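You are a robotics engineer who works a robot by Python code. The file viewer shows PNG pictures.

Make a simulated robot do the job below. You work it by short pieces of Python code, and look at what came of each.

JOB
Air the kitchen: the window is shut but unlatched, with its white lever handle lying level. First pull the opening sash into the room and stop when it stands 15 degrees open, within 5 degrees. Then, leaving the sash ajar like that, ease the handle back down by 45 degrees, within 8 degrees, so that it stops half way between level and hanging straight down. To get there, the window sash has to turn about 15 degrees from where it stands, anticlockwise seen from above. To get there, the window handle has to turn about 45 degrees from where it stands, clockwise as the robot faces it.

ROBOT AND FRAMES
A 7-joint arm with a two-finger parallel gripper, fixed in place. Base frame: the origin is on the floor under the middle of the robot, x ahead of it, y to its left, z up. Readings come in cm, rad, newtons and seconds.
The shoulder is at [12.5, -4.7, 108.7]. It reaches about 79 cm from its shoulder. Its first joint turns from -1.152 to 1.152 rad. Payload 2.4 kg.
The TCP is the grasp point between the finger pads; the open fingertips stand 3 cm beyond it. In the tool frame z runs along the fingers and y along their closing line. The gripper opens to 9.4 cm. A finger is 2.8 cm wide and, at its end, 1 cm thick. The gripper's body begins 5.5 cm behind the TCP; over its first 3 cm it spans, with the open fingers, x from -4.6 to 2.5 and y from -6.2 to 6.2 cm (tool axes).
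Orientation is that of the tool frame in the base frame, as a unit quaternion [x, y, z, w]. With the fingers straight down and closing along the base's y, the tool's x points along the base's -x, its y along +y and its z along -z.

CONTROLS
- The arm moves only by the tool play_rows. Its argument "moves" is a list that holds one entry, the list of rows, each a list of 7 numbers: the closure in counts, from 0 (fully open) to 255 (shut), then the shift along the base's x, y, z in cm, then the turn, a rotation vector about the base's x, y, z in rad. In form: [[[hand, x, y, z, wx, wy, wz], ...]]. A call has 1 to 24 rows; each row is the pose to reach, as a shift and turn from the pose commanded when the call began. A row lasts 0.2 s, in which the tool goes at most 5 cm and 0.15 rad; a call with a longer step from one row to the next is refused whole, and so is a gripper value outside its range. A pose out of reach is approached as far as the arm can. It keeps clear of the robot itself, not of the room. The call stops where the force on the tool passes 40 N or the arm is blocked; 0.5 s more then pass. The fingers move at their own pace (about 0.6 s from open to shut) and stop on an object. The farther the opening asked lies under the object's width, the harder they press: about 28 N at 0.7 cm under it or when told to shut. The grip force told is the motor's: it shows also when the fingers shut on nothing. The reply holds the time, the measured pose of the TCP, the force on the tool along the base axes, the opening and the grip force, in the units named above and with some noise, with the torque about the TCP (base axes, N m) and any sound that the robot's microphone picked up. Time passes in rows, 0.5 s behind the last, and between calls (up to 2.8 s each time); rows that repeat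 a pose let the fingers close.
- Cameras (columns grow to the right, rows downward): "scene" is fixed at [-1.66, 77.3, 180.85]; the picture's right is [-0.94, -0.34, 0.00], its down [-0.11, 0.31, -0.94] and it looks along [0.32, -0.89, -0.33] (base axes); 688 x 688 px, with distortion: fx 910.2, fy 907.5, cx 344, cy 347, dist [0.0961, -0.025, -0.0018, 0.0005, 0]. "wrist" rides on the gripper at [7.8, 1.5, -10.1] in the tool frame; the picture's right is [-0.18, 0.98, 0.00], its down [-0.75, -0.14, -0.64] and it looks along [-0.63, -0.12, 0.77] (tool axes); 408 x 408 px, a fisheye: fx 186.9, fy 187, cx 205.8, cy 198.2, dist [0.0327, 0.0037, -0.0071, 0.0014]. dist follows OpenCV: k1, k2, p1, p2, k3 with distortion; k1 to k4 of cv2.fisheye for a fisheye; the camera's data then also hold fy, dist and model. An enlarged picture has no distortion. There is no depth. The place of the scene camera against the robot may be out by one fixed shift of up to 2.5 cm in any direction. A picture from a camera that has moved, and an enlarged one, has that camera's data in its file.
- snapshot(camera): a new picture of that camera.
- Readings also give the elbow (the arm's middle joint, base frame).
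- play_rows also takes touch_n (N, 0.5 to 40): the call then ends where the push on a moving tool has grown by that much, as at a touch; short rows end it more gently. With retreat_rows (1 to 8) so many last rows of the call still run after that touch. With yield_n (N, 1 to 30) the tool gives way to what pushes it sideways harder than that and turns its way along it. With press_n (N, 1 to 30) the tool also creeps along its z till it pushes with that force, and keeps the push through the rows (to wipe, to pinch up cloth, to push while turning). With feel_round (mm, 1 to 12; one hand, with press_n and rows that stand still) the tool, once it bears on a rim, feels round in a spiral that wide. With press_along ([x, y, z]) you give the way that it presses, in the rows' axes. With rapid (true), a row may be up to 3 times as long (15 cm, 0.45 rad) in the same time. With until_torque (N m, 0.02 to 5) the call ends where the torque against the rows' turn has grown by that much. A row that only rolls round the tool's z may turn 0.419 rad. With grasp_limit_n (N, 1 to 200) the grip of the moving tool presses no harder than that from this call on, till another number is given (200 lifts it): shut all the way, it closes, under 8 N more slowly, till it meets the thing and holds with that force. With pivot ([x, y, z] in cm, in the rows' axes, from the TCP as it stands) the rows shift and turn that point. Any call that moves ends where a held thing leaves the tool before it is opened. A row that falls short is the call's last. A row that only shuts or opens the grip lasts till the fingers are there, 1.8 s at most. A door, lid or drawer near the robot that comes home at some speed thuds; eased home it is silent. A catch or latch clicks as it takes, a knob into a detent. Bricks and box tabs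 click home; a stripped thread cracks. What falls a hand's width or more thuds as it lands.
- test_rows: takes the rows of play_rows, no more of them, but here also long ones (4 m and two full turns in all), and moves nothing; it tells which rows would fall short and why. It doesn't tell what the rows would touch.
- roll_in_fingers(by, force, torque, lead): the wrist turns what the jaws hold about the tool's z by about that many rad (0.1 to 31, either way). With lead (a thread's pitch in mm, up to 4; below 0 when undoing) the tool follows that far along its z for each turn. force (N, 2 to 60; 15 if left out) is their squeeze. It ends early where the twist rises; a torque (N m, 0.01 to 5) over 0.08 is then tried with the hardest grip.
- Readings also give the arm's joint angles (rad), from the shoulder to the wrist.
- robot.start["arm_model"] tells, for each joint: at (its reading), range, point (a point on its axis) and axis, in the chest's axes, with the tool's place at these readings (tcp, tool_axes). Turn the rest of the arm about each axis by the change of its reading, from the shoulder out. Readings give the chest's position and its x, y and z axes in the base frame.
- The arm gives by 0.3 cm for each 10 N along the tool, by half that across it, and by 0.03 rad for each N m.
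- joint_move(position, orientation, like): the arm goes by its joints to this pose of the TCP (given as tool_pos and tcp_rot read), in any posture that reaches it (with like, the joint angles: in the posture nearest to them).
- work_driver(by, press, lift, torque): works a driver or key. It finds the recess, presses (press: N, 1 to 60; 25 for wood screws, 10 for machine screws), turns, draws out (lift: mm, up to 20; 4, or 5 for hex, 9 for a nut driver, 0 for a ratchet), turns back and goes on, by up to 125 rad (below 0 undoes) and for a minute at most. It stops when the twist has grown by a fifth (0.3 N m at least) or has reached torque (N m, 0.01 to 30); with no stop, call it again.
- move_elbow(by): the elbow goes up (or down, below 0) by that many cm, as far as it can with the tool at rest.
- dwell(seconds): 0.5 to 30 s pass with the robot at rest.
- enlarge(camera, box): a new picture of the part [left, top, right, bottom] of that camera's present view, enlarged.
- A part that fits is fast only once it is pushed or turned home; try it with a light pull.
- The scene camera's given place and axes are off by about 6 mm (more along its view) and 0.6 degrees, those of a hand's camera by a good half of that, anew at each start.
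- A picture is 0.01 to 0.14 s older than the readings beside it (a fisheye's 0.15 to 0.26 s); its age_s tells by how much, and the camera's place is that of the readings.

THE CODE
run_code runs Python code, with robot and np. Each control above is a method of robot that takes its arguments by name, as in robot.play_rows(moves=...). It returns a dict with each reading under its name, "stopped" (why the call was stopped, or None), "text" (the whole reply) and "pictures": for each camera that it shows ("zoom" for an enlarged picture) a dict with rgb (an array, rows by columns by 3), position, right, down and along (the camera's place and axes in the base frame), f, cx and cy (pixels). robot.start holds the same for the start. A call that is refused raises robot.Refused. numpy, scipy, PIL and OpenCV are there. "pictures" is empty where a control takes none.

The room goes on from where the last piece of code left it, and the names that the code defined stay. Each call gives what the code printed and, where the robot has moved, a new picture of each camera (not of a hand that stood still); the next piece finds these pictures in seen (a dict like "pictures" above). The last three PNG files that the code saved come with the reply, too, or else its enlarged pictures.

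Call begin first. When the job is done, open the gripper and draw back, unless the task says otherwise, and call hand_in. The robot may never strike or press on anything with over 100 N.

Request:
begin()

```text
The code runs in /workdir/runs/start0.
time_s: 0.0
tool_pos: [32.64, 12.35, 128.54]
tcp_rot: [0.0, 1.0, -0.001, 0.001]
wrist_force: [-0.3, 0.1, 0.1]
torque: [0.03, 0.0, 0.03]
width: 9.38
grasp_force: 0.0
joint angles: [0.361, -1.063, -0.082, 1.487, 0.0, 1.737, 0.702]
elbow: [12.67, -4.66, 141.31]
chest position: [-0.02, -0.0, 112.05]
chest axes: [[1.0, 0.0, 0.0], [0.0, 1.0, 0.0], [0.0, 0.0, 1.0]]
at 0 s; pictures: scene, wrist
```

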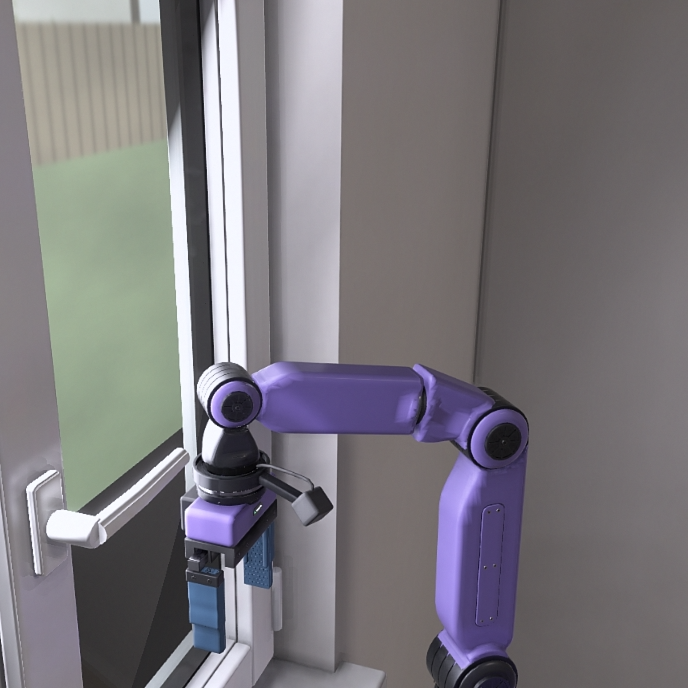

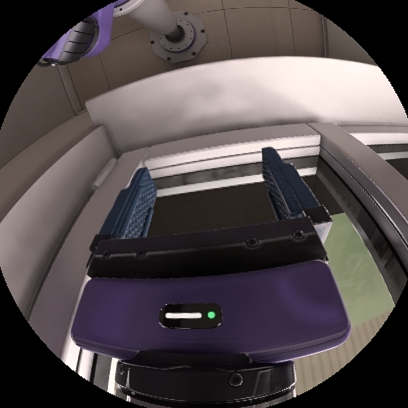

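```python
import pprint
s=robot.start
for k,v in s.items():
    if k!='pictures': print(k, v)
for c,p in s['pictures'].items():
    print(c,{k:v for k,v in p.items() if k!='rgb'})
r=robot.enlarge(camera='scene',box=[0,420,230,650])
print({k:v for k,v in r['pictures']['zoom'].items() if k!='rgb'})
r=robot.enlarge(camera='scene',box=[130,458,360,688])
```

```text
stopped None
text time_s: 0.0
tool_pos: [32.64, 12.35, 128.54]
tcp_rot: [0.0, 1.0, -0.001, 0.001]
wrist_force: [-0.3, 0.1, 0.1]
torque: [0.03, 0.0, 0.03]
width: 9.38
grasp_force: 0.0
joint angles: [0.361, -1.063, -0.082, 1.487, 0.0, 1.737, 0.702]
elbow: [12.67, -4.66, 141.31]
chest position: [-0.02, -0.0, 112.05]
chest axes: [[1.0, 0.0, 0.0], [0.0, 1.0, 0.0], [0.0, 0.0, 1.0]]
time_s 0.0
tool_pos [32.64, 12.35, 128.54]
tcp_rot [0.0, 1.0, -0.001, 0.001]
wrist_force [-0.3, 0.1, 0.1]
torque [0.03, 0.0, 0.03]
width 9.38
grasp_force 0.0
joint angles [0.361, -1.063, -0.082, 1.487, 0.0, 1.737, 0.702]
elbow [12.67, -4.66, 141.31]
chest position [-0.02, -0.0, 112.05]
chest axes [[1.0, 0.0, 0.0], [0.0, 1.0, 0.0], [0.0, 0.0, 1.0]]
arm_model {'at': [0.36111, -1.06238, -0.08203, 1.4865, -0.00017, 1.73678, 0.70145], 'range': [[-1.11701, 1.11701], [-2.25147, 2.25147], [-1.46608, 2.05949], [0.03491, 2.56563], [-2.86234, 2.86234], [-2.00713, 2.00713], [-3.00197, 3.00197]], 'point': [[0.0, 0.0, -11.3], [12.54, -4.73, -3.3], [12.54, -4.73, 0.0], [12.73, -4.57, 29.24], [18.88, 0.62, 33.28], [32.65, 12.25, 36.3], [32.65, 12.25, 30.0]], 'axis': [[0.0, 0.0, -1.0], [0.0, 0.0, -1.0], [-0.6452, 0.764, 0.0], [-0.6452, 0.764, 0.0], [0.7535, 0.6363, 0.1656], [-0.6452, 0.764, -0.0002], [0.0005, 0.0001, -1.0]], 'slides': [False, False, False, False, False, False, False], 'tcp': [32.66, 12.25, 16.5], 'tool_axes': [[-1.0, 0.0003, -0.0005], [0.0003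, 1.0, 0.0001], [0.0005, 0.0001, -1.0]]}
scene {'position': array([ -1.66,  77.3 , 180.85]), 'right': array([-0.941 , -0.3383,  0.    ]), 'down': array([-0.113 ,  0.3142, -0.9426]), 'along': array([ 0.3189, -0.887 , -0.3339]), 'f': 910.2, 'cx': 344.0, 'cy': 347.0, 'fy': 907.5, 'dist': array([ 0.0961, -0.025 , -0.0018,  0.0005,  0.    ]), 'model': 'radial', 'age_s': 0.12}
wrist {'position': array([ 24.93,  13.66, 138.69]), 'right': array([ 1.836e-01,  9.830e-01, -6.000e-04]), 'down': array([ 0.7539, -0.1404,  0.6418]), 'along': array([ 0.6309, -0.1183, -0.7668]), 'f': 186.9, 'cx': 205.8, 'cy': 198.2, 'fy': 187.0, 'dist': array([ 0.0327,  0.0037, -0.0071,  0.0014]), 'model': 'fisheye', 'age_s': 0.246}
{'position': array([ -1.66,  77.3 , 180.85]), 'right': array([-0.941 , -0.3383,  0.    ]), 'down': array([-0.113 ,  0.3142, -0.9426]), 'along': array([ 0.3189, -0.887 , -0.3339]), 'f': 2740.6, 'cx': 1025.4, 'cy': -218.4, 'age_s': 0.12}
at 0 s; pictures: 002_zoom.png, 003_zoom.png
```

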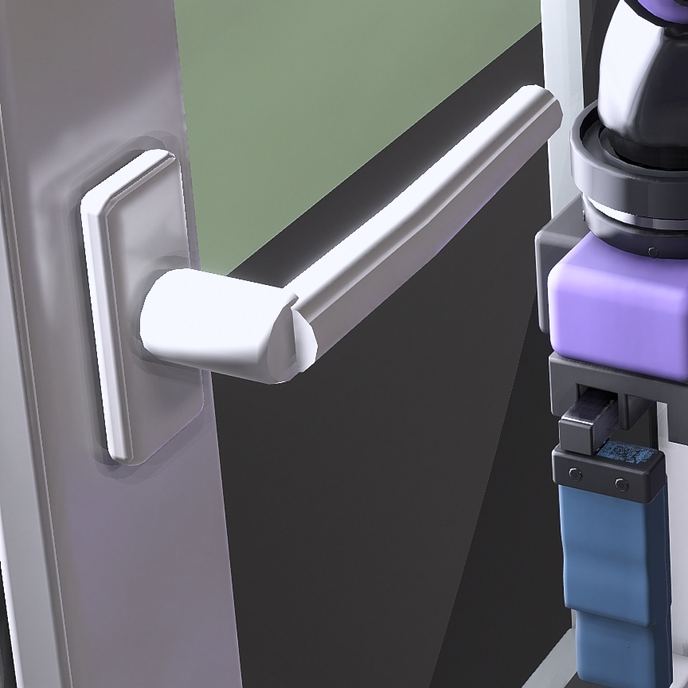

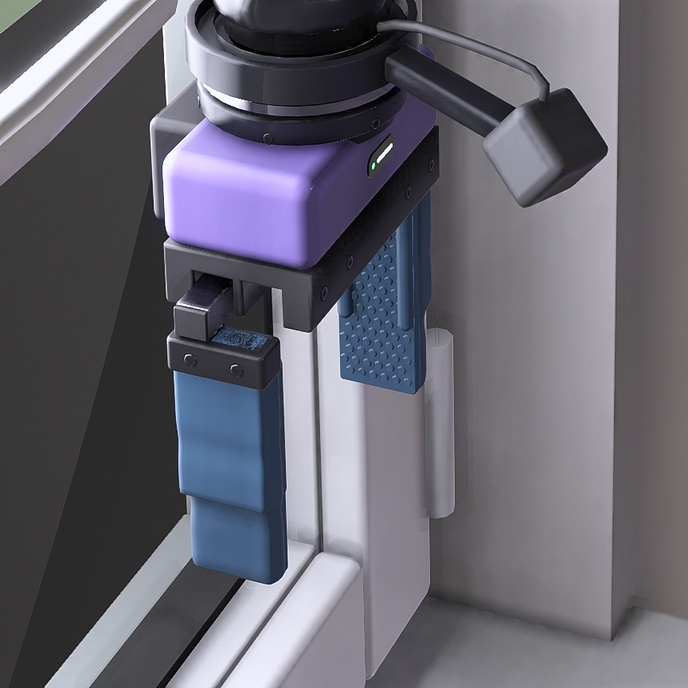

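```python
import cv2
from PIL import Image
from scipy.spatial.transform import Rotation as R
np.set_printoptions(precision=3,suppress=True)
def ray(p,u,v):
    K=np.array([[p['f'],0,p['cx']],[0,p.get('fy',p['f']),p['cy']],[0,0,1.]])
    pt=np.array([[[u,v]]],float)
    m=p.get('model')
    if m=='fisheye':
        xd=(u-p['cx'])/p['f']; yd=(v-p['cy'])/p['fy']; td=np.hypot(xd,yd); k=p['dist']; t=td
        for i in range(30):
            t=t-(t*(1+k[0]*t**2+k[1]*t**4+k[2]*t**6+k[3]*t**8)-td)/(1+3*k[0]*t**2+5*k[1]*t**4+7*k[2]*t**6+9*k[3]*t**8)
        c=np.array([np.sin(t)*xd/max(td,1e-9),np.sin(t)*yd/max(td,1e-9),np.cos(t)])
    elif m=='radial':
        n=cv2.undistortPoints(pt,K,np.array(p['dist']))[0,0]; c=np.array([n[0],n[1],1])
    else:
        c=np.array([(u-p['cx'])/p['f'],(v-p['cy'])/p['f'],1])
    d=c[0]*np.array(p['right'])+c[1]*np.array(p['down'])+c[2]*np.array(p['along'])
    return np.array(p['position'],float),d/np.linalg.norm(d)
def proj(p,X):
    X=np.atleast_2d(X).astype(float)-p['position']
    c=np.c_[X@p['right'],X@p['down'],X@p['along']]
    m=p.get('model')
    if m=='fisheye':
        r=np.hypot(c[:,0],c[:,1]); t=np.arctan2(r,c[:,2]); k=p['dist']
        td=t*(1+k[0]*t**2+k[1]*t**4+k[2]*t**6+k[3]*t**8)
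        return np.c_[p['cx']+p['f']*td*c[:,0]/r,p['cy']+p['fy']*td*c[:,1]/r]
    if m=='radial':
        K=np.array([[p['f'],0,p['cx']],[0,p['fy'],p['cy']],[0,0,1.]])
        return cv2.projectPoints(c,np.zeros(3),np.zeros(3),K,np.array(p['dist']))[0][:,0]
    return np.c_[p['cx']+p['f']*c[:,0]/c[:,2],p['cy']+p['f']*c[:,1]/c[:,2]]
def tri(rays):
    A=np.zeros((3,3));b=np.zeros(3)
    for o,d in rays:
        M=np.eye(3)-np.outer(d,d);A+=M;b+=M@o
    X=np.linalg.solve(A,b)
    return X,np.array([np.linalg.norm(np.cross(X-o,d)) for o,d in rays])
def hit(r,ax,val):
    o,d=r; return o+d*(val-o[ax])/d[ax]
def up(p,name,box=None,sc=2.5):
    im=Image.fromarray(p['rgb'])
    if box: im=im.crop(box)
    im.resize((int(im.width*sc),int(im.height*sc)),Image.BICUBIC).save(name)
S0=s['pictures']['scene'];W0=s['pictures']['wrist']
up(W0,'w0.png')
print(tri([ray(S0,277,630),ray(W0,113,160)]))
print(tri([ray(S0,277,568),ray(W0,95,186)]))
print(tri([ray(S0,385,672),ray(W0,86,101)]))
print(proj(S0,[32.64,12.35,128.54]))
```

```text
(array([ 34.187,  -1.437, 116.489]), array([0.418, 0.418]))
(array([ 31.646,   3.391, 127.83 ]), array([0.589, 0.589]))
(array([ 24.185,  -7.474, 108.794]), array([0.488, 0.488]))
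[[234.129 612.994]]
at 0 s; pictures: w0.png
```

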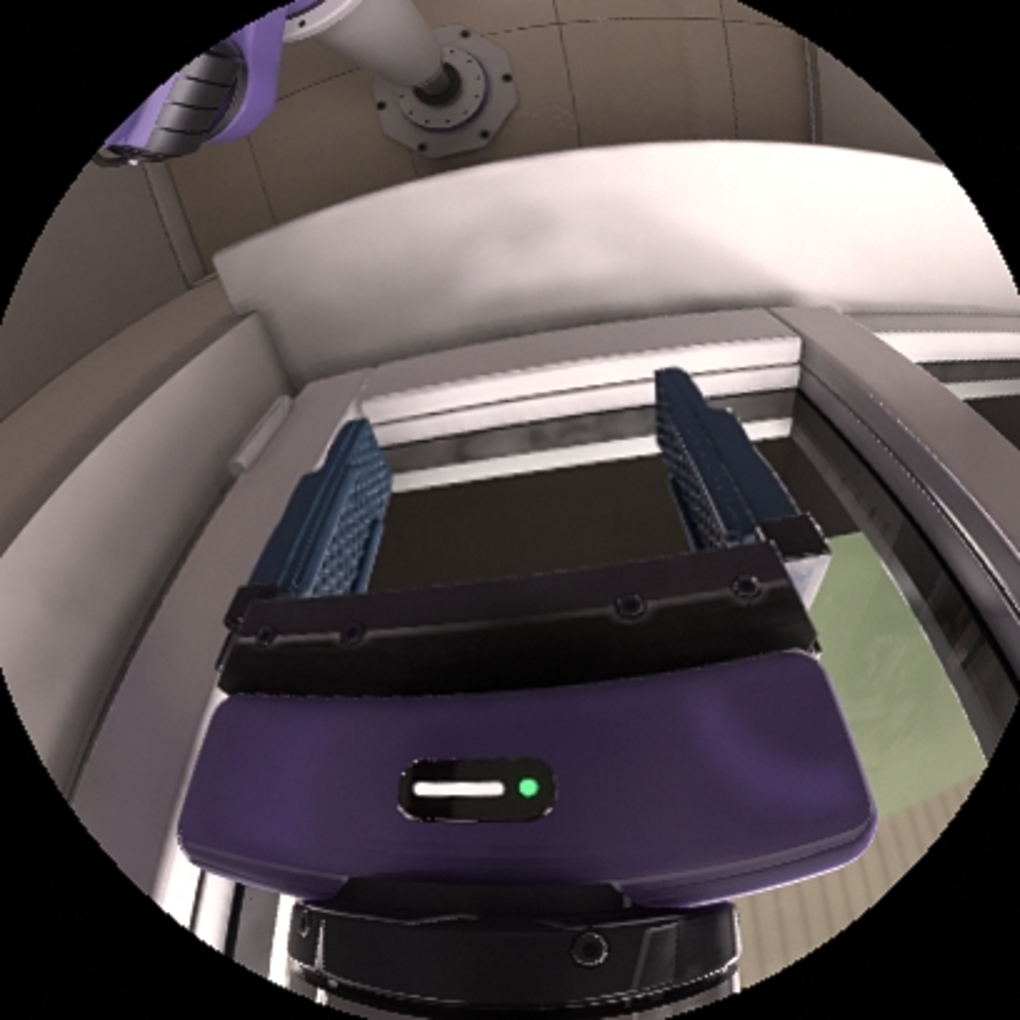

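```python
for px in [(62,68),(76,114),(326,20),(326,55),(174,35)]:
    print(px,hit(ray(W0,*px),2,0))
def show(r):
    print({k:r[k] for k in ['time_s','tool_pos','tcp_rot','wrist_force','torque','width','grasp_force','joint angles','elbow','stopped'] if k in r})
def lin(hand,d,w,n):
    d=np.array(d,float);w=np.array(w,float)
    return [[hand]+list(map(float,d*(i+1)/n))+list(map(float,w*(i+1)/n)) for i in range(n)]
rows=lin(0,[-8,0,0],[0,0,0],4)
print(robot.test_rows(moves=[rows])['text'])
r=robot.play_rows(moves=[rows]);print(r['text'])
W1=r['pictures']['wrist']
```

```text
(62, 68) [-11.82  -93.818   0.   ]
(76, 114) [ 29.552 -97.105   0.   ]
(326, 20) [ -6.797 105.935   0.   ]
(326, 55) [ 21.065 103.637   0.   ]
(174, 35) [-1.187 -2.655  0.   ]
every row is in reach
time_s: 1.3
tool_pos: [24.73, 12.32, 128.55]
tcp_rot: [0.0, 1.0, -0.001, 0.002]
wrist_force: [-0.1, 0.0, -0.4]
torque: [0.0, 0.0, 0.02]
width: 9.38
grasp_force: 0.1
joint angles: [0.265, -1.194, -0.305, 1.682, -0.002, 1.763, 0.929]
elbow: [9.5, -8.4, 140.67]
joints allow a turn about the tool's z of: [2.793, -3.84]
chest position: [-0.02, -0.0, 112.05]
chest axes: [[1.0, 0.0, 0.0], [0.0, 1.0, 0.0], [0.0, 0.0, 1.0]]
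Traceback (most recent call last):
  File "code3", line 12, in <module>
    W1=r['pictures']['wrist']
       ~~~~~~~~~~~~~^^^^^^^^^
KeyError: 'wrist'
at 1 s; pictures: scene, wrist
```

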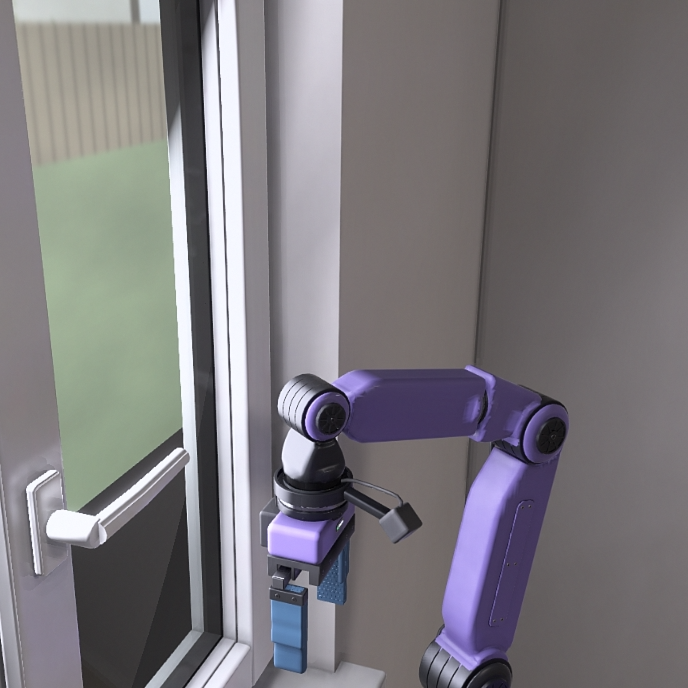

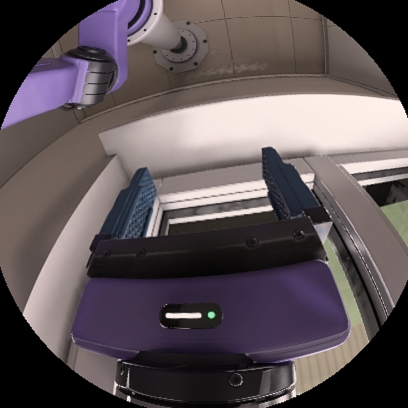

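```python
W1=seen['wrist'];S1=seen['scene']
print(tri([ray(W0,86,101),ray(W1,98,134)]))
print(tri([ray(W0,307,124),ray(W1,303,158)]))
rows=lin(0,[0,3,3],[0,-0.9,0],9)
print(robot.test_rows(moves=[rows])['text'])
r=robot.play_rows(moves=[rows]);print(r['text'])
```

```text
(array([ 24.449, -12.062, 101.961]), array([0.207, 0.207]))
(array([ 37.499,  31.261, 105.131]), array([0.183, 0.183]))
every row is in reach
time_s: 3.5
tool_pos: [24.69, 15.2, 131.51]
tcp_rot: [0.002, 0.9, 0.001, 0.436]
wrist_force: [-0.1, 0.6, 0.3]
torque: [0.0, 0.01, -0.03]
width: 9.38
grasp_force: 0.1
joint angles: [-0.241, -1.644, -0.578, 2.023, -0.906, 1.892, 1.67]
elbow: [17.17, -9.75, 138.17]
joints allow a turn about the tool's z of: [1.396, -4.538]
chest position: [-0.02, -0.0, 112.05]
chest axes: [[1.0, 0.0, 0.0], [0.0, 1.0, 0.0], [0.0, 0.0, 1.0]]
at 3 s; pictures: scene, wrist
```

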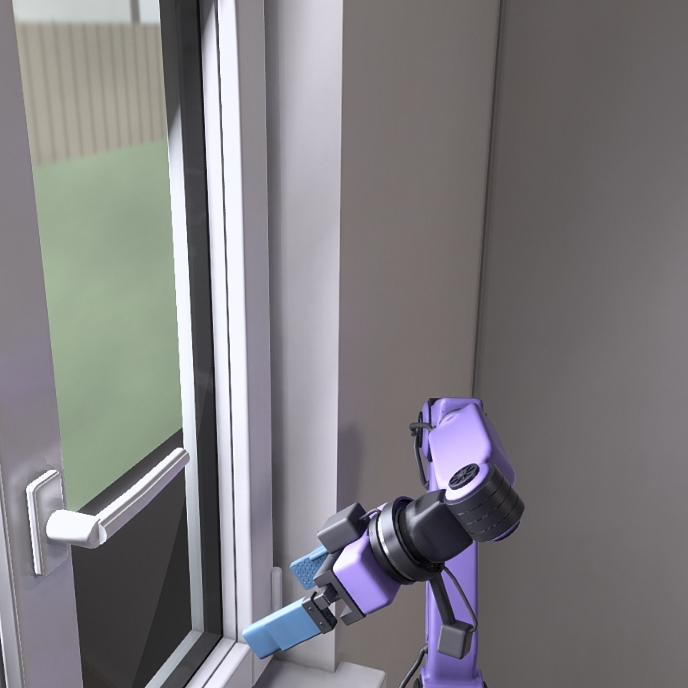

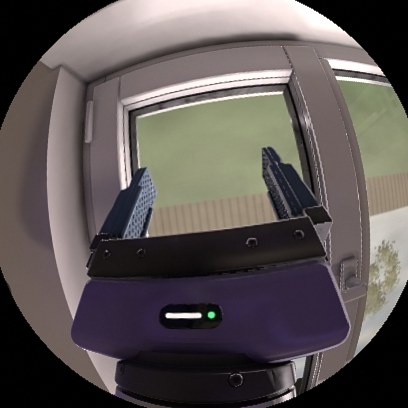

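```python
W2=seen['wrist'];S2=seen['scene']
print(W2['position'])
Z2a=robot.enlarge(camera='wrist',box=[300,225,390,315])['pictures']['zoom']
Z2b=robot.enlarge(camera='wrist',box=[50,50,170,170])['pictures']['zoom']
ZS_h=robot.enlarge(camera='scene',box=[190,548,330,688])['pictures']['zoom']
```

```text
[ 11.97  16.6  131.76]
at 3 s; pictures: 010_zoom.png, 011_zoom.png, 012_zoom.png
```

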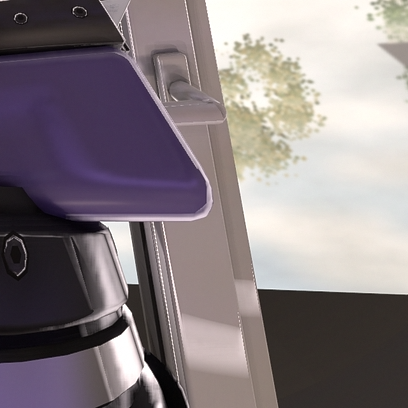

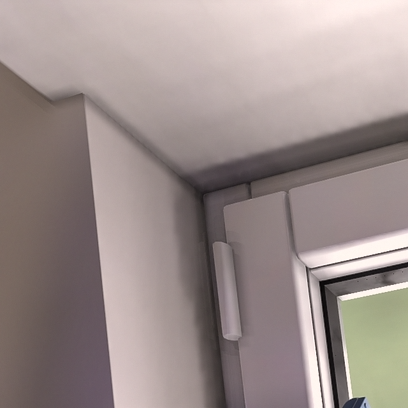

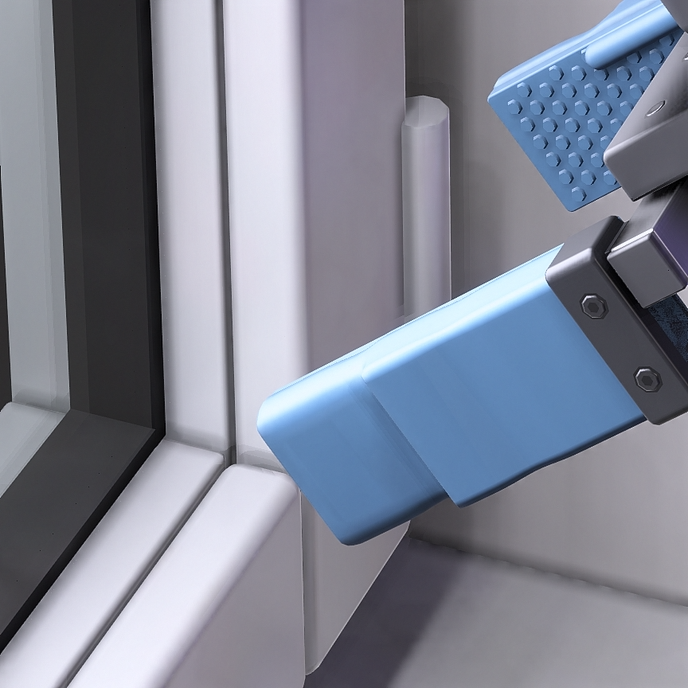

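```python
ZS_a=dict(position=S0['position'],right=S0['right'],down=S0['down'],along=S0['along'],f=2740.6,cx=1025.4,cy=-218.4)
print('hub front',tri([ray(ZS_a,292,338),ray(Z2a,213,113)]))
print('hub base',tri([ray(ZS_a,165,315),ray(Z2a,177,90)]))
print('hinge top',tri([ray(ZS_h,426,112),ray(Z2b,232,336)]))
print('hinge top wrist only',tri([ray(W0,95,186),ray(Z2b,232,336)]))
print('hinge bottom',tri([ray(W0,114,160),ray(Z2b,221,244),ray(S0,277,628)]))
print('sash lower joint',tri([ray(ZS_h,305,675),ray(Z2b,287,191)]))
print('left stile joint bottom',tri([ray(W0,307,124),ray(W1,303,158),ray(W2,283,47)]))
for x in [33,34,35,36]:
    print(x,hit(ray(ZS_a,292,338),0,x),hit(ray(ZS_a,548,108),0,x))
```

```text
hub front (array([ 31.692,  33.22 , 148.379]), array([0.711, 0.711]))
hub base (array([ 35.044,  33.144, 148.369]), array([0.601, 0.601]))
hinge top (array([ 36.697,  -5.396, 120.334]), array([0.899, 0.899]))
hinge top wrist only (array([ 35.067,  -3.327, 120.521]), array([0.023, 0.023]))
hinge bottom (array([ 35.074,  -3.099, 114.231]), array([0.36 , 0.733, 1.043]))
sash lower joint (array([ 36.059,   2.315, 110.633]), array([0.639, 0.639]))
left stile joint bottom (array([ 34.914,  28.581, 110.787]), array([0.5  , 0.827, 0.585]))
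33 [ 33.     30.94  147.614] [ 33.     18.914 147.903]
34 [ 34.     29.603 146.655] [ 34.     17.23  146.952]
35 [ 35.     28.265 145.696] [ 35.     15.545 146.002]
36 [ 36.     26.928 144.737] [ 36.     13.861 145.051]
at 3 s; pictures: none, as the robot has not moved
```

```python
print('reveal edge bottom',tri([ray(S0,336,672),ray(Z2b,83,93),ray(W0,103,125)]))
print('sill corner',tri([ray(S0,385,672),ray(W0,86,101),ray(W1,98,134)]))
am=s['arm_model'];CH=np.array([0,0,112.05])
def fk(q):
    Rm=np.eye(3);t=np.zeros(3);pts=[]
    for i in range(7):
        p=np.array(am['point'][i]);a=np.array(am['axis'][i]);a=a/np.linalg.norm(a)
        pts.append(Rm@p+t+CH)
        Ri=R.from_rotvec(a*(q[i]-am['at'][i])).as_matrix()
        t=t+Rm@(p-Ri@p);Rm=Rm@Ri
    return Rm@np.array(am['tcp'])+t+CH,Rm@np.array(am['tool_axes']).T,np.array(pts)
print(fk(r['joint angles']))
from scipy.optimize import least_squares
lo,hi=np.array(am['range']).T
def ik(P,Rt,q0,q1=None):
    def f(q):
        p,Rm,_=fk(q)
        e=list(p-P)+list(20*R.from_matrix(Rm@Rt.T).as_rotvec())
        if q1 is not None: e.append(10*(q[0]-q1))
        return np.array(e+list(0.01*(q-q0)))
    o=least_squares(f,np.clip(q0,lo+1e-3,hi-1e-3),bounds=(lo,hi));return o.x,o.cost
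RG=np.array([[0,-1,0],[0,0,-1],[1,0,0]],float).T
print(np.linalg.det(RG))
q0=np.array(r['joint angles']);q0[6]-=1.57
for name,P,Rt in [('pre',[21,27,148],RG),('grasp',[32,27,148],RG),('open',[24,25,148],R.from_rotvec([0,0,.262]).as_matrix()@RG),('turned',[24,27,143],R.from_rotvec([0,0,.262]).as_matrix()@R.from_rotvec([.785,0,0]).as_matrix()@RG)]:
    for q1 in [0.4,0,-.4,-.8,-1.1]:
        q,c=ik(np.array(P),Rt,q0,q1);print(name,q,round(c,3),fk(q)[2][3])
```

```text
reveal edge bottom (array([ 29.671,  -6.263, 107.623]), array([0.73 , 0.843, 0.271]))
sill corner (array([ 23.893,  -7.878, 108.309]), array([0.432, 0.751, 0.709]))
(array([ 24.646,  15.28 , 131.604]), array([[-0.62 , -0.001,  0.784],
       [ 0.002,  1.   ,  0.003],
       [-0.784,  0.004, -0.62 ]]), array([[  0.   ,   0.   , 100.75 ],
       [ 13.014,   3.204, 108.75 ],
       [ 13.014,   3.204, 112.05 ],
       [ 17.247,  -9.821, 137.885],
       [ 14.714,  -2.018, 141.596],
       [  9.115,  15.227, 143.884],
       [ 14.055,  15.242, 139.975]]))
1.0
pre [ 0.34  -2.251  0.175  1.204 -1.639  1.909 -0.204] 0.214 [ 10.074   2.766 140.268]
pre [-0.    -1.996  0.03   1.38  -1.643  1.99  -0.176] 0.0 [ 11.954   3.208 141.079]
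pre [-0.396 -1.635 -0.158  1.575 -1.647  2.007 -0.172] 0.178 [ 13.24    3.409 141.224]
pre [-0.8   -1.209 -0.324  1.711 -1.656  2.001 -0.202] 0.0 [ 12.202   3.498 140.499]
pre [-1.1   -0.785 -0.434  1.786 -1.641  1.877 -0.229] 0.0 [  9.113   2.583 139.584]
grasp [ 0.4   -1.976  0.124  1.268 -1.572  1.576 -0.179] 0.0 [ 12.317   1.017 140.62 ]
grasp [-0.    -1.616 -0.061  1.479 -1.578  1.615 -0.153] 0.0 [ 13.364   0.864 141.278]
grasp [-0.4   -1.178 -0.238  1.644 -1.572  1.578 -0.165] 0.0 [ 12.373   0.919 140.972]
grasp [-0.8   -0.608 -0.375  1.748 -1.538  1.411 -0.201] 0.0 [  8.001   1.509 140.113]
grasp [-1.1   -0.085 -0.42   1.777 -1.485  1.194 -0.23 ] 0.0 [  2.515   3.183 139.719]
open [ 0.39  -2.251 -0.094  1.512 -1.575  1.6   -0.153] 0.007 [ 12.427  -5.178 141.291]
open [-0.    -1.977 -0.244  1.649 -1.595  1.713 -0.168] 0.0 [ 15.162  -4.089 140.949]
open [-0.4   -1.643 -0.414  1.774 -1.615  1.776 -0.216] 0.0 [ 16.566  -3.048 139.777]
open [-0.8   -1.182 -0.583  1.866 -1.613  1.714 -0.292] 0.0 [ 14.862  -3.065 137.811]
open [-1.1   -0.622 -0.683  1.904 -1.533  1.467 -0.352] 0.0 [  8.537  -4.2   136.304]
turned [ 0.4   -2.24  -0.051  1.656 -1.57   1.578  0.819] 0.0 [ 12.043  -4.112 141.269]
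turned [-0.    -1.943 -0.21   1.808 -1.568  1.681  0.812] 0.0 [ 14.665  -3.228 141.084]
turned [-0.4   -1.593 -0.389  1.947 -1.573  1.731  0.772] 0.0 [ 15.865  -2.618 139.999]
turned [-0.8   -1.12  -0.57   2.053 -1.578  1.658  0.696] 0.0 [ 13.96   -3.066 137.987]
turned [-1.1   -0.592 -0.677  2.1   -1.55   1.432  0.635] 0.0 [  8.033  -4.128 136.397]
at 3 s; pictures: none, as the robot has not moved
```

```python
last=r
def pose(r): return np.array(r['tool_pos'],float),R.from_quat(r['tcp_rot']).as_matrix()
def goto(P,Rt,hand=0,sp=2.5,wsp=0.1,test=False,**kw):
    global last
    p,Rm=pose(last)
    d=np.array(P,float)-p;w=R.from_matrix(Rt@Rm.T).as_rotvec()
    n=int(max(1,np.ceil(np.linalg.norm(d)/sp),np.ceil(np.linalg.norm(w)/wsp)))
    rows=lin(hand,d,w,n)
    t=robot.test_rows(moves=[rows])['text']
    if test or 'every row' not in t:
        print(t);return
    last=robot.play_rows(moves=[rows],**kw);show(last);return last
goto([23,27,148],RG)
```

```text
{'time_s': 7.2, 'tool_pos': [23.02, 27.13, 148.09], 'tcp_rot': [0.5, -0.499, 0.503, -0.498], 'wrist_force': [0.3, 0.5, 0.3], 'torque': [-0.01, 0.03, -0.01], 'width': 9.38, 'grasp_force': 0.0, 'joint angles': [0.108, -2.019, 0.054, 1.351, -1.632, 1.909, -0.182], 'elbow': [12.28, 2.34, 140.76], 'stopped': None}
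at 7 s; pictures: scene, wrist
```

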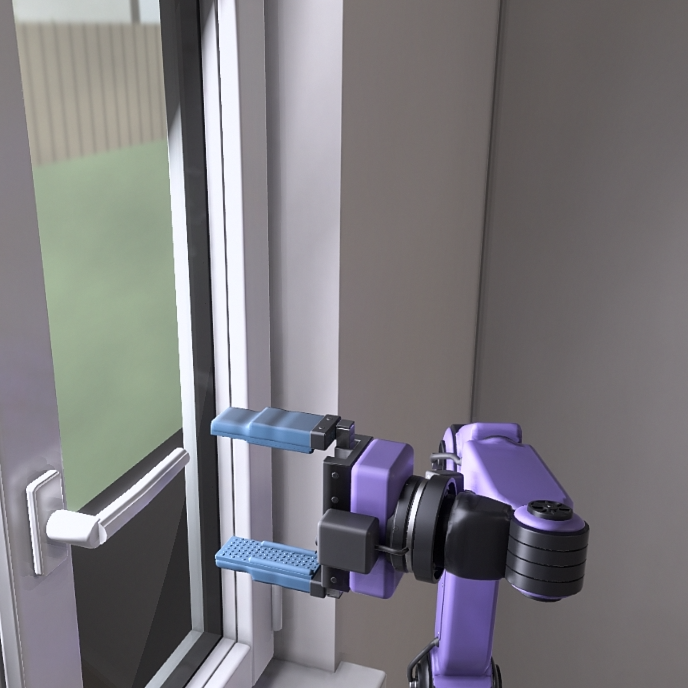

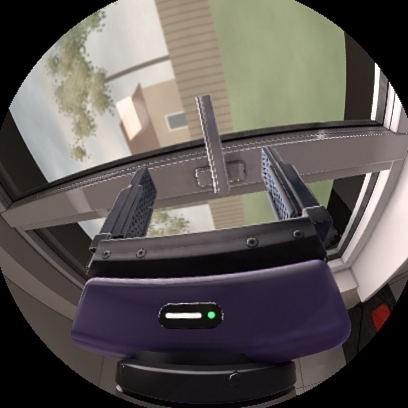

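```python
W3=seen['wrist'];S3=seen['scene']
Z3=robot.enlarge(camera='wrist',box=[155,85,275,205])['pictures']['zoom']
up(Z3,'z3.png',sc=2)
goto([23,27,140],RG)
robot.dwell(seconds=0.5)
W4=robot.snapshot(camera='wrist')['pictures']['wrist']
c=proj(W4,[31.7,27,148])[0];print(c)
Z4=robot.enlarge(camera='wrist',box=[int(c[0]-60),int(c[1]-70),int(c[0]+60),int(c[1]+50)])['pictures']['zoom']
up(Z4,'z4.png',sc=2)
goto([23,27,156],RG)
robot.dwell(seconds=0.5)
W5=robot.snapshot(camera='wrist')['pictures']['wrist']
c=proj(W5,[31.7,27,148])[0];print(c)
Z5=robot.enlarge(camera='wrist',box=[int(c[0]-60),int(c[1]-70),int(c[0]+60),int(c[1]+50)])['pictures']['zoom']
up(Z5,'z5.png',sc=2)
```

```text
{'time_s': 8.5, 'tool_pos': [23.01, 26.92, 139.95], 'tcp_rot': [0.502, -0.5, 0.497, -0.501], 'wrist_force': [0.2, -0.6, -0.1], 'torque': [0.03, 0.01, 0.02], 'width': 9.38, 'grasp_force': 0.1, 'joint angles': [0.19, -2.091, 0.044, 1.66, -1.522, 1.89, 0.143], 'elbow': [11.8, 1.13, 140.95], 'stopped': None}
[137.588 158.441]
{'time_s': 10.7, 'tool_pos': [22.92, 26.96, 156.19], 'tcp_rot': [0.499, -0.501, 0.502, -0.498], 'wrist_force': [0.2, 0.5, 0.3], 'torque': [-0.01, 0.0, -0.03], 'width': 9.38, 'grasp_force': 0.0, 'joint angles': [-0.099, -1.847, 0.098, 0.967, -1.763, 1.901, -0.541], 'elbow': [11.3, 6.56, 140.9], 'stopped': None}
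[280.364 134.352]
at 11 s; pictures: scene, wrist, z3.png, z4.png, z5.png
```

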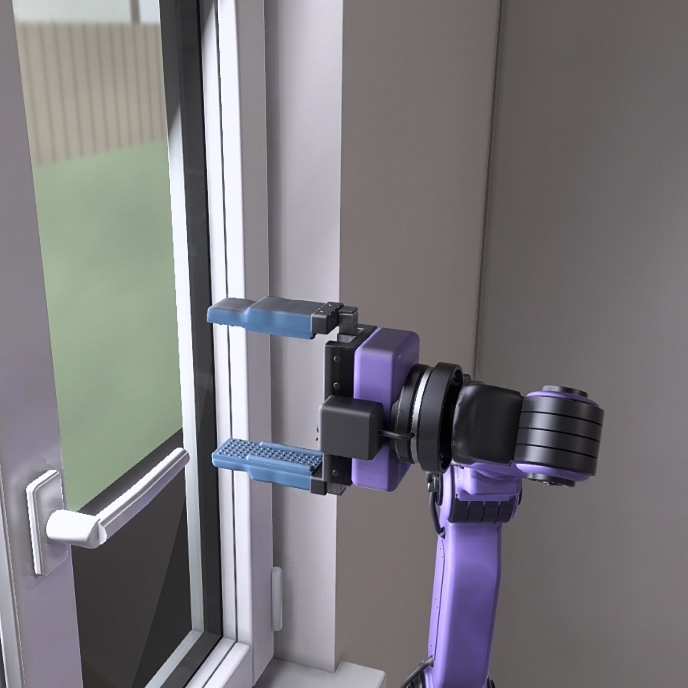

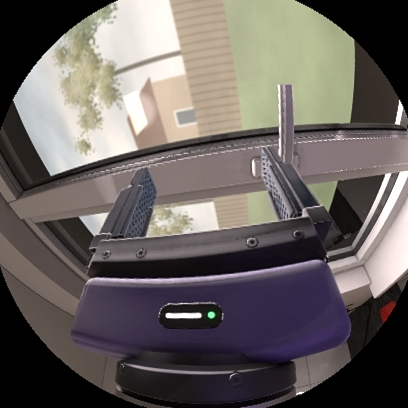

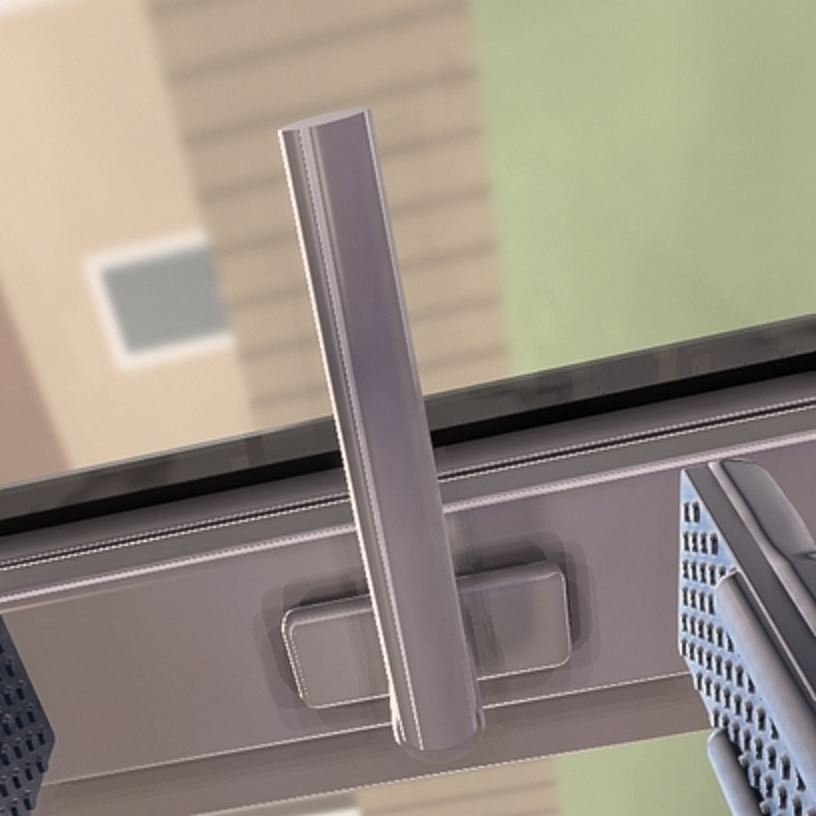

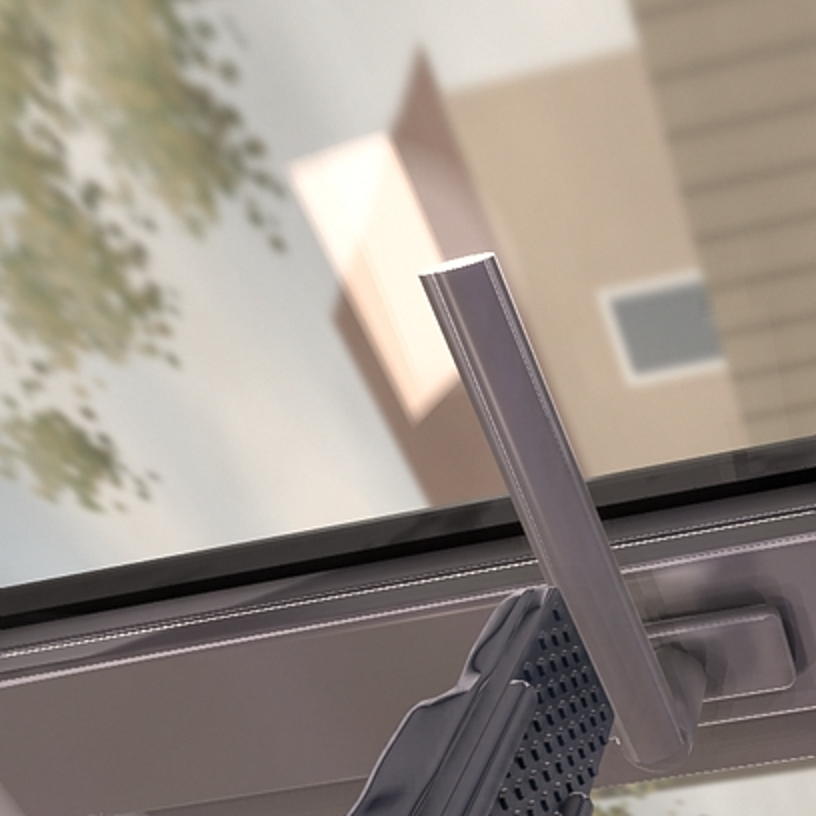

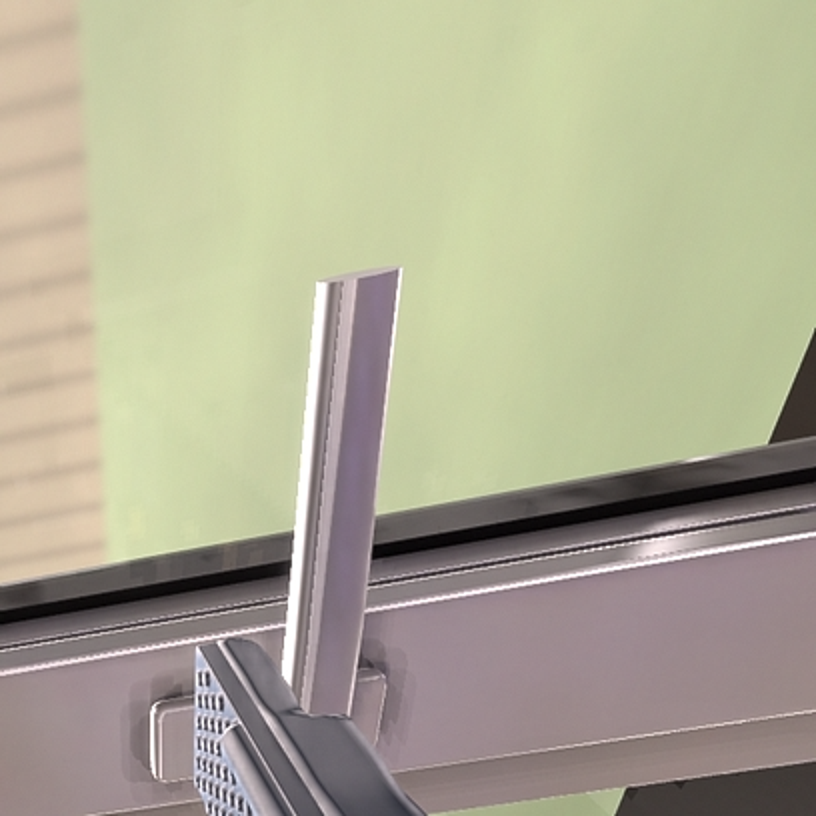

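```python
def r2(Z,u,v): return ray(Z,(u+.5)/2-.5,(v+.5)/2-.5)
print('tip',tri([r2(Z3,325,120),r2(Z4,457,264),r2(Z5,359,274)]))
print('tip+scene',tri([r2(Z3,325,120),r2(Z4,457,264),r2(Z5,359,274),ray(ZS_a,548,108)]))
print('hub end',tri([r2(Z3,438,745),r2(Z4,655,760)]))
print('plate bottom-near',tri([r2(Z3,563,562),r2(Z4,777,604),r2(Z5,386,668)]))
print('plate bottom-far',tri([r2(Z3,571,665),r2(Z4,795,686)]))
print('plate top-near',tri([r2(Z3,283,612),r2(Z5,152,703)]))
print('plate top-far',tri([r2(Z3,302,708),r2(Z5,155,781)]))
print('hub front',tri([r2(Z3,438,725),r2(Z4,650,742),ray(Z2a,213,113)]))
for x in [34,34.5,35,35.5]:
    print(x,hit(r2(Z3,600,478),0,x),hit(r2(Z3,600,685),0,x),hit(r2(Z3,600,748),0,x))
```

```text
tip (array([ 32.788,  21.848, 147.091]), array([0.33 , 0.183, 0.172]))
tip+scene (array([ 32.09 ,  21.481, 147.561]), array([0.432, 0.926, 0.376, 1.566]))
hub end (array([ 32.549,  34.599, 147.181]), array([0.051, 0.051]))
plate bottom-near (array([ 36.35 ,  32.506, 143.477]), array([0.184, 0.09 , 0.102]))
plate bottom-far (array([ 36.408,  35.602, 143.578]), array([0.082, 0.082]))
plate top-near (array([ 35.688,  32.18 , 150.482]), array([0.181, 0.181]))
plate top-far (array([ 35.208,  34.729, 150.523]), array([0.192, 0.192]))
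hub front (array([ 31.005,  32.871, 146.88 ]), array([0.187, 0.431, 0.262]))
34 [ 34.     29.441 143.075] [ 34.     34.695 143.227] [ 34.     36.619 143.282]
34.5 [ 34.5    29.687 142.993] [ 34.5    35.065 143.148] [ 34.5    37.035 143.205]
35 [ 35.     29.932 142.91 ] [ 35.     35.435 143.07 ] [ 35.     37.45  143.128]
35.5 [ 35.5    30.177 142.828] [ 35.5    35.805 142.991] [ 35.5    37.866 143.051]
at 11 s; pictures: none, as the robot has not moved
```

```python
goto([23,26.5,147.1],RG)
last=robot.dwell(seconds=0.5)
goto([31,26.5,147.1],RG,sp=1,touch_n=4)
last=robot.dwell(seconds=0.5);show(last)
Z6=robot.enlarge(camera='wrist',box=[130,80,290,240])['pictures']['zoom']
up(Z6,'z6.png',sc=2)
ZS6=robot.enlarge(camera='scene',box=[10,400,240,630])['pictures']['zoom']
up(ZS6,'zs6.png',sc=1)
```

```text
{'time_s': 12.4, 'tool_pos': [22.92, 26.52, 146.8], 'tcp_rot': [0.497, -0.499, 0.502, -0.501], 'wrist_force': [0.6, -0.2, -0.3], 'torque': [-0.02, 0.0, 0.0], 'width': 9.38, 'grasp_force': 0.0, 'joint angles': [0.073, -2.0, 0.01, 1.449, -1.62, 1.927, -0.12], 'elbow': [12.34, 1.85, 141.06], 'stopped': None}
{'time_s': 16.7, 'tool_pos': [31.03, 26.5, 147.14], 'tcp_rot': [0.5, -0.5, 0.502, -0.497], 'wrist_force': [0.0, 0.6, -0.1], 'torque': [0.01, 0.01, 0.0], 'width': 9.38, 'grasp_force': 0.2, 'joint angles': [0.164, -1.803, -0.003, 1.445, -1.578, 1.644, -0.133], 'elbow': [13.07, 0.26, 141.16], 'stopped': None}
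{'time_s': 17.2, 'tool_pos': [31.02, 26.52, 147.15], 'tcp_rot': [0.5, -0.5, 0.502, -0.497], 'wrist_force': [0.0, -0.7, -0.2], 'torque': [0.06, -0.03, 0.01], 'width': 9.38, 'grasp_force': 0.0, 'joint angles': [0.164, -1.803, -0.003, 1.445, -1.578, 1.644, -0.133], 'elbow': [12.96, 0.21, 141.05], 'stopped': None}
at 17 s; pictures: scene, wrist, z6.png, zs6.png
```

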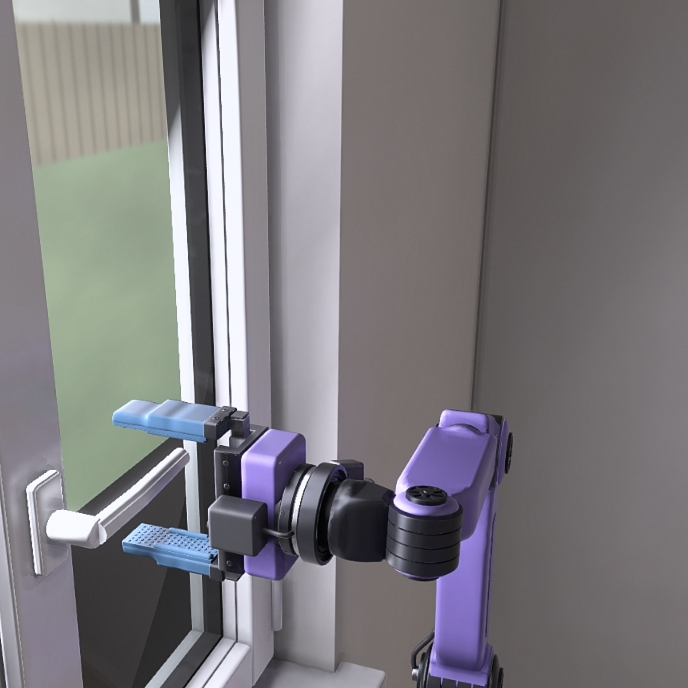

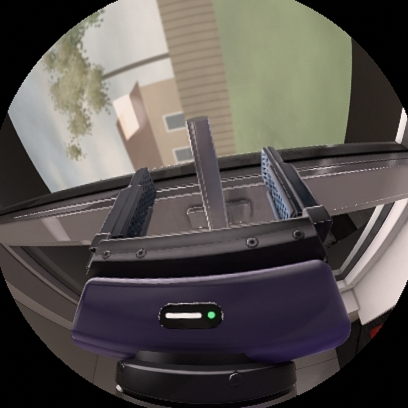

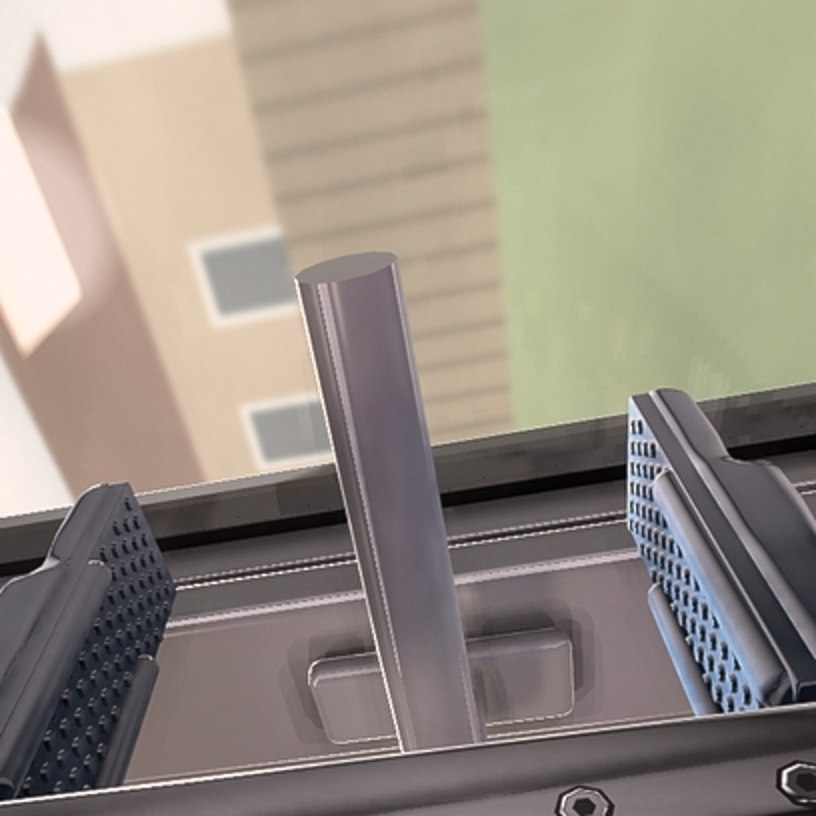

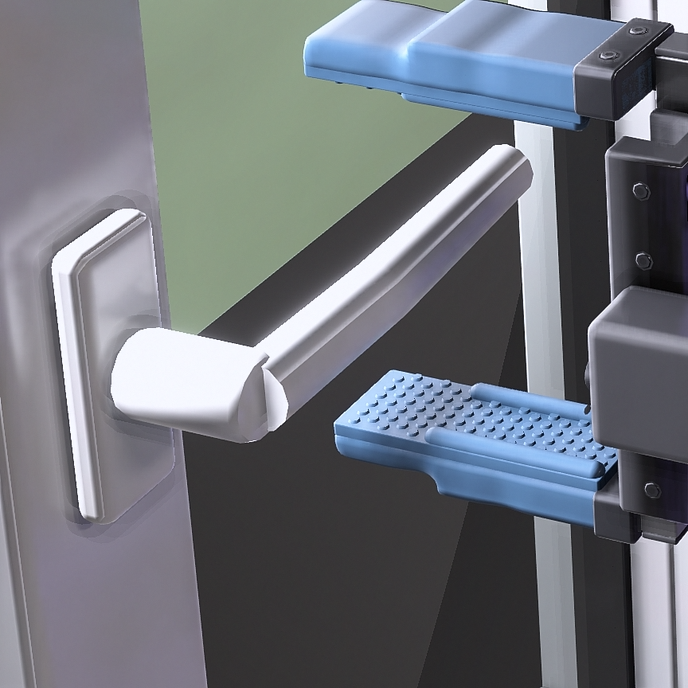

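```python
p,Rm=pose(last)
def tp(x,y,z): return p+Rm@np.array([x,y,z])
pts=[tp(-1.4,4.69,3),tp(1.4,4.69,3),tp(-1.4,-4.69,3),tp(1.4,-4.69,3)]
print(proj(ZS6,pts))
print(proj(Z6,pts)*2+.5)
print('finger corner near',tri([ray(ZS6,388,370),r2(Z6,630,400)]),pts[1])
print('finger corner far',tri([ray(ZS6,334,424),r2(Z6,628,527)]),pts[0])
print('tip',tri([r2(Z3,325,120),r2(Z4,457,264),r2(Z5,359,274),r2(Z6,347,267)]))
print('tip',tri([ray(ZS6,512,167),r2(Z6,347,267)]))
print('plate bottom-near',tri([r2(Z3,563,562),r2(Z4,777,604),r2(Z5,386,668),r2(Z6,571,632)]))
print('plate top-near',tri([r2(Z3,283,612),r2(Z5,152,703),r2(Z6,308,666)]))
print('plate bottom-far',tri([r2(Z3,571,665),r2(Z4,795,686),r2(Z6,574,714)]))
print('plate top-far',tri([r2(Z3,302,708),r2(Z5,155,781),r2(Z6,328,743)]))
```

```text
[[317.037 510.621]
 [378.113 452.538]
 [282.842 170.863]
 [348.05  122.53 ]]
[[633.395 520.771]
 [635.805 387.308]
 [179.941 591.78 ]
 [127.741 476.832]]
finger corner near (array([ 33.663,  24.61 , 143.589]), array([0.984, 0.984])) [ 34.008  25.082 142.464]
finger corner far (array([ 33.611,  27.147, 143.545]), array([0.93, 0.93])) [ 34.022  27.882 142.45 ]
tip (array([ 32.806,  21.863, 147.036]), array([0.379, 0.132, 0.141, 0.156]))
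tip (array([ 32.127,  21.165, 147.831]), array([1.151, 1.151]))
plate bottom-near (array([ 36.238,  32.473, 143.468]), array([0.193, 0.112, 0.092, 0.102]))
plate top-near (array([ 36.148,  32.438, 150.431]), array([0.225, 0.18 , 0.1  ]))
plate bottom-far (array([ 35.966,  35.319, 143.527]), array([0.12 , 0.113, 0.083]))
plate top-far (array([ 35.712,  35.068, 150.472]), array([0.245, 0.186, 0.103]))
at 17 s; pictures: none, as the robot has not moved
```

```python
# fit scene shift with known points
obs=[(ray(ZS6,388,370),pts[1]),(ray(ZS6,334,424),pts[0]),(ray(ZS6,304,79),pts[2]),(ray(ZS6,512,167),np.array([32.806,21.863,147.036]))]
p2,R2=pose(r)
obs+=[(ray(ZS_h,488,100),p2+R2@np.array([-1.4,-4.69,3])),(ray(ZS_h,570,211),p2+R2@np.array([1.4,-4.69,3]))]
ZS_b=dict(ZS_a);ZS_b['cx']=ZS_a['cx']-130*688/230*1.0;ZS_b['cy']=ZS_a['cy']-38*688/230
def f(x):
    return np.concatenate([np.cross(X-(o+x),d) for (o,d),X in obs]+[0.05*x])
o=least_squares(f,np.zeros(3));SH=o.x;print(SH,f(SH).reshape(-1,3))
def rs(Z,u,v):
    o,d=ray(Z,u,v);return o+SH,d
print('hinge top',tri([rs(ZS_h,426,112),ray(Z2b,232,333)]))
print('hinge top',tri([rs(ZS_h,426,112),ray(Z2b,232,333),ray(W0,94,187)]))
print('hinge bottom',tri([rs(S0,277,628),ray(Z2b,221,244)]))
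print('sash lower joint',tri([rs(ZS_h,305,675),ray(Z2b,287,191)]))
print('hub front',tri([rs(ZS_a,285,338),r2(Z3,438,725),r2(Z4,650,742)]))
print('lever mid',hit(rs(ZS6,400,275),2,147.04),hit(rs(ZS6,340,330),2,147.04),hit(rs(ZS6,272,395),2,147.04))
print('plate',hit(rs(ZS6,145,215),2,150.45),hit(rs(ZS6,75,272),2,150.45),hit(rs(ZS6,52,262),2,150.45))
```

```text
[-0.606  2.078 -1.239] [[ 0.104 -0.071  0.206]
 [ 0.085 -0.006  0.091]
 [-0.116 -0.095  0.024]
 [-0.074  0.276 -0.567]
 [ 0.041 -0.047  0.091]
 [-0.02  -0.104  0.129]
 [-0.03   0.104 -0.062]]
hinge top (array([ 35.95 ,  -3.966, 119.802]), array([0.069, 0.069]))
hinge top (array([ 35.742,  -3.96 , 119.896]), array([0.233, 0.095, 0.316]))
hinge bottom (array([ 35.9  ,  -3.521, 112.497]), array([0.31, 0.31]))
sash lower joint (array([ 36.685,   2.259, 108.804]), array([0.483, 0.483]))
hub front (array([ 32.098,  33.681, 146.955]), array([0.128, 0.15 , 0.118]))
lever mid [ 31.814  27.908 147.04 ] [ 31.72  30.74 147.04] [ 31.554  33.801 147.04 ]
plate [ 35.293  32.791 150.45 ] [ 35.077  35.607 150.45 ] [ 35.852  35.395 150.45 ]
at 17 s; pictures: none, as the robot has not moved
```

```python
H=np.array([35.9,-3.9,147.05]);HUB=np.array([32.1,33.7,147.05])
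goto([32.7,26.5,147.05],RG,sp=0.5,touch_n=4)
last=robot.play_rows(moves=[[[150,0,0,0,0,0,0]]*3]);show(last)
last=robot.play_rows(moves=[[[255,0,0,0,0,0,0]]*5]);print(last['text'])
ZS7=robot.enlarge(camera='scene',box=[10,400,240,630])['pictures']['zoom']
```

```text
{'time_s': 18.4, 'tool_pos': [32.86, 26.34, 147.14], 'tcp_rot': [0.502, -0.502, 0.496, -0.501], 'wrist_force': [-0.1, 0.3, -0.7], 'torque': [-0.01, -0.02, 0.0], 'width': 9.38, 'grasp_force': 0.1, 'joint angles': [0.187, -1.761, -0.002, 1.443, -1.564, 1.571, -0.124], 'elbow': [12.95, 0.3, 141.0], 'stopped': None}
{'time_s': 19.5, 'tool_pos': [32.86, 26.35, 147.13], 'tcp_rot': [0.502, -0.502, 0.496, -0.501], 'wrist_force': [0.1, -0.9, -0.6], 'torque': [-0.01, 0.02, 0.02], 'width': 3.85, 'grasp_force': 0.0, 'joint angles': [0.187, -1.761, -0.002, 1.443, -1.564, 1.571, -0.124], 'elbow': [12.95, 0.3, 141.0], 'stopped': None}
time_s: 21.1
tool_pos: [32.93, 26.44, 146.95]
tcp_rot: [0.503, -0.502, 0.496, -0.499]
wrist_force: [0.3, -1.6, -9.9]
mean force: [-0.41, -1.4, -5.84]
torque: [-0.11, 0.1, 0.01]
width: 2.11
grasp_force: 28.0
joint angles: [0.19, -1.763, -0.003, 1.452, -1.56, 1.573, -0.119]
elbow: [13.14, 0.06, 141.13]
joints allow a turn about the tool's z of: [3.142, -2.793]
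chest position: [-0.01, 0.01, 112.05]
chest axes: [[1.0, 0.0, -0.0001], [0.0, 1.0, -0.0001], [0.0001, 0.0001, 1.0]]
at 21 s; pictures: scene, wrist, 041_zoom.png
```

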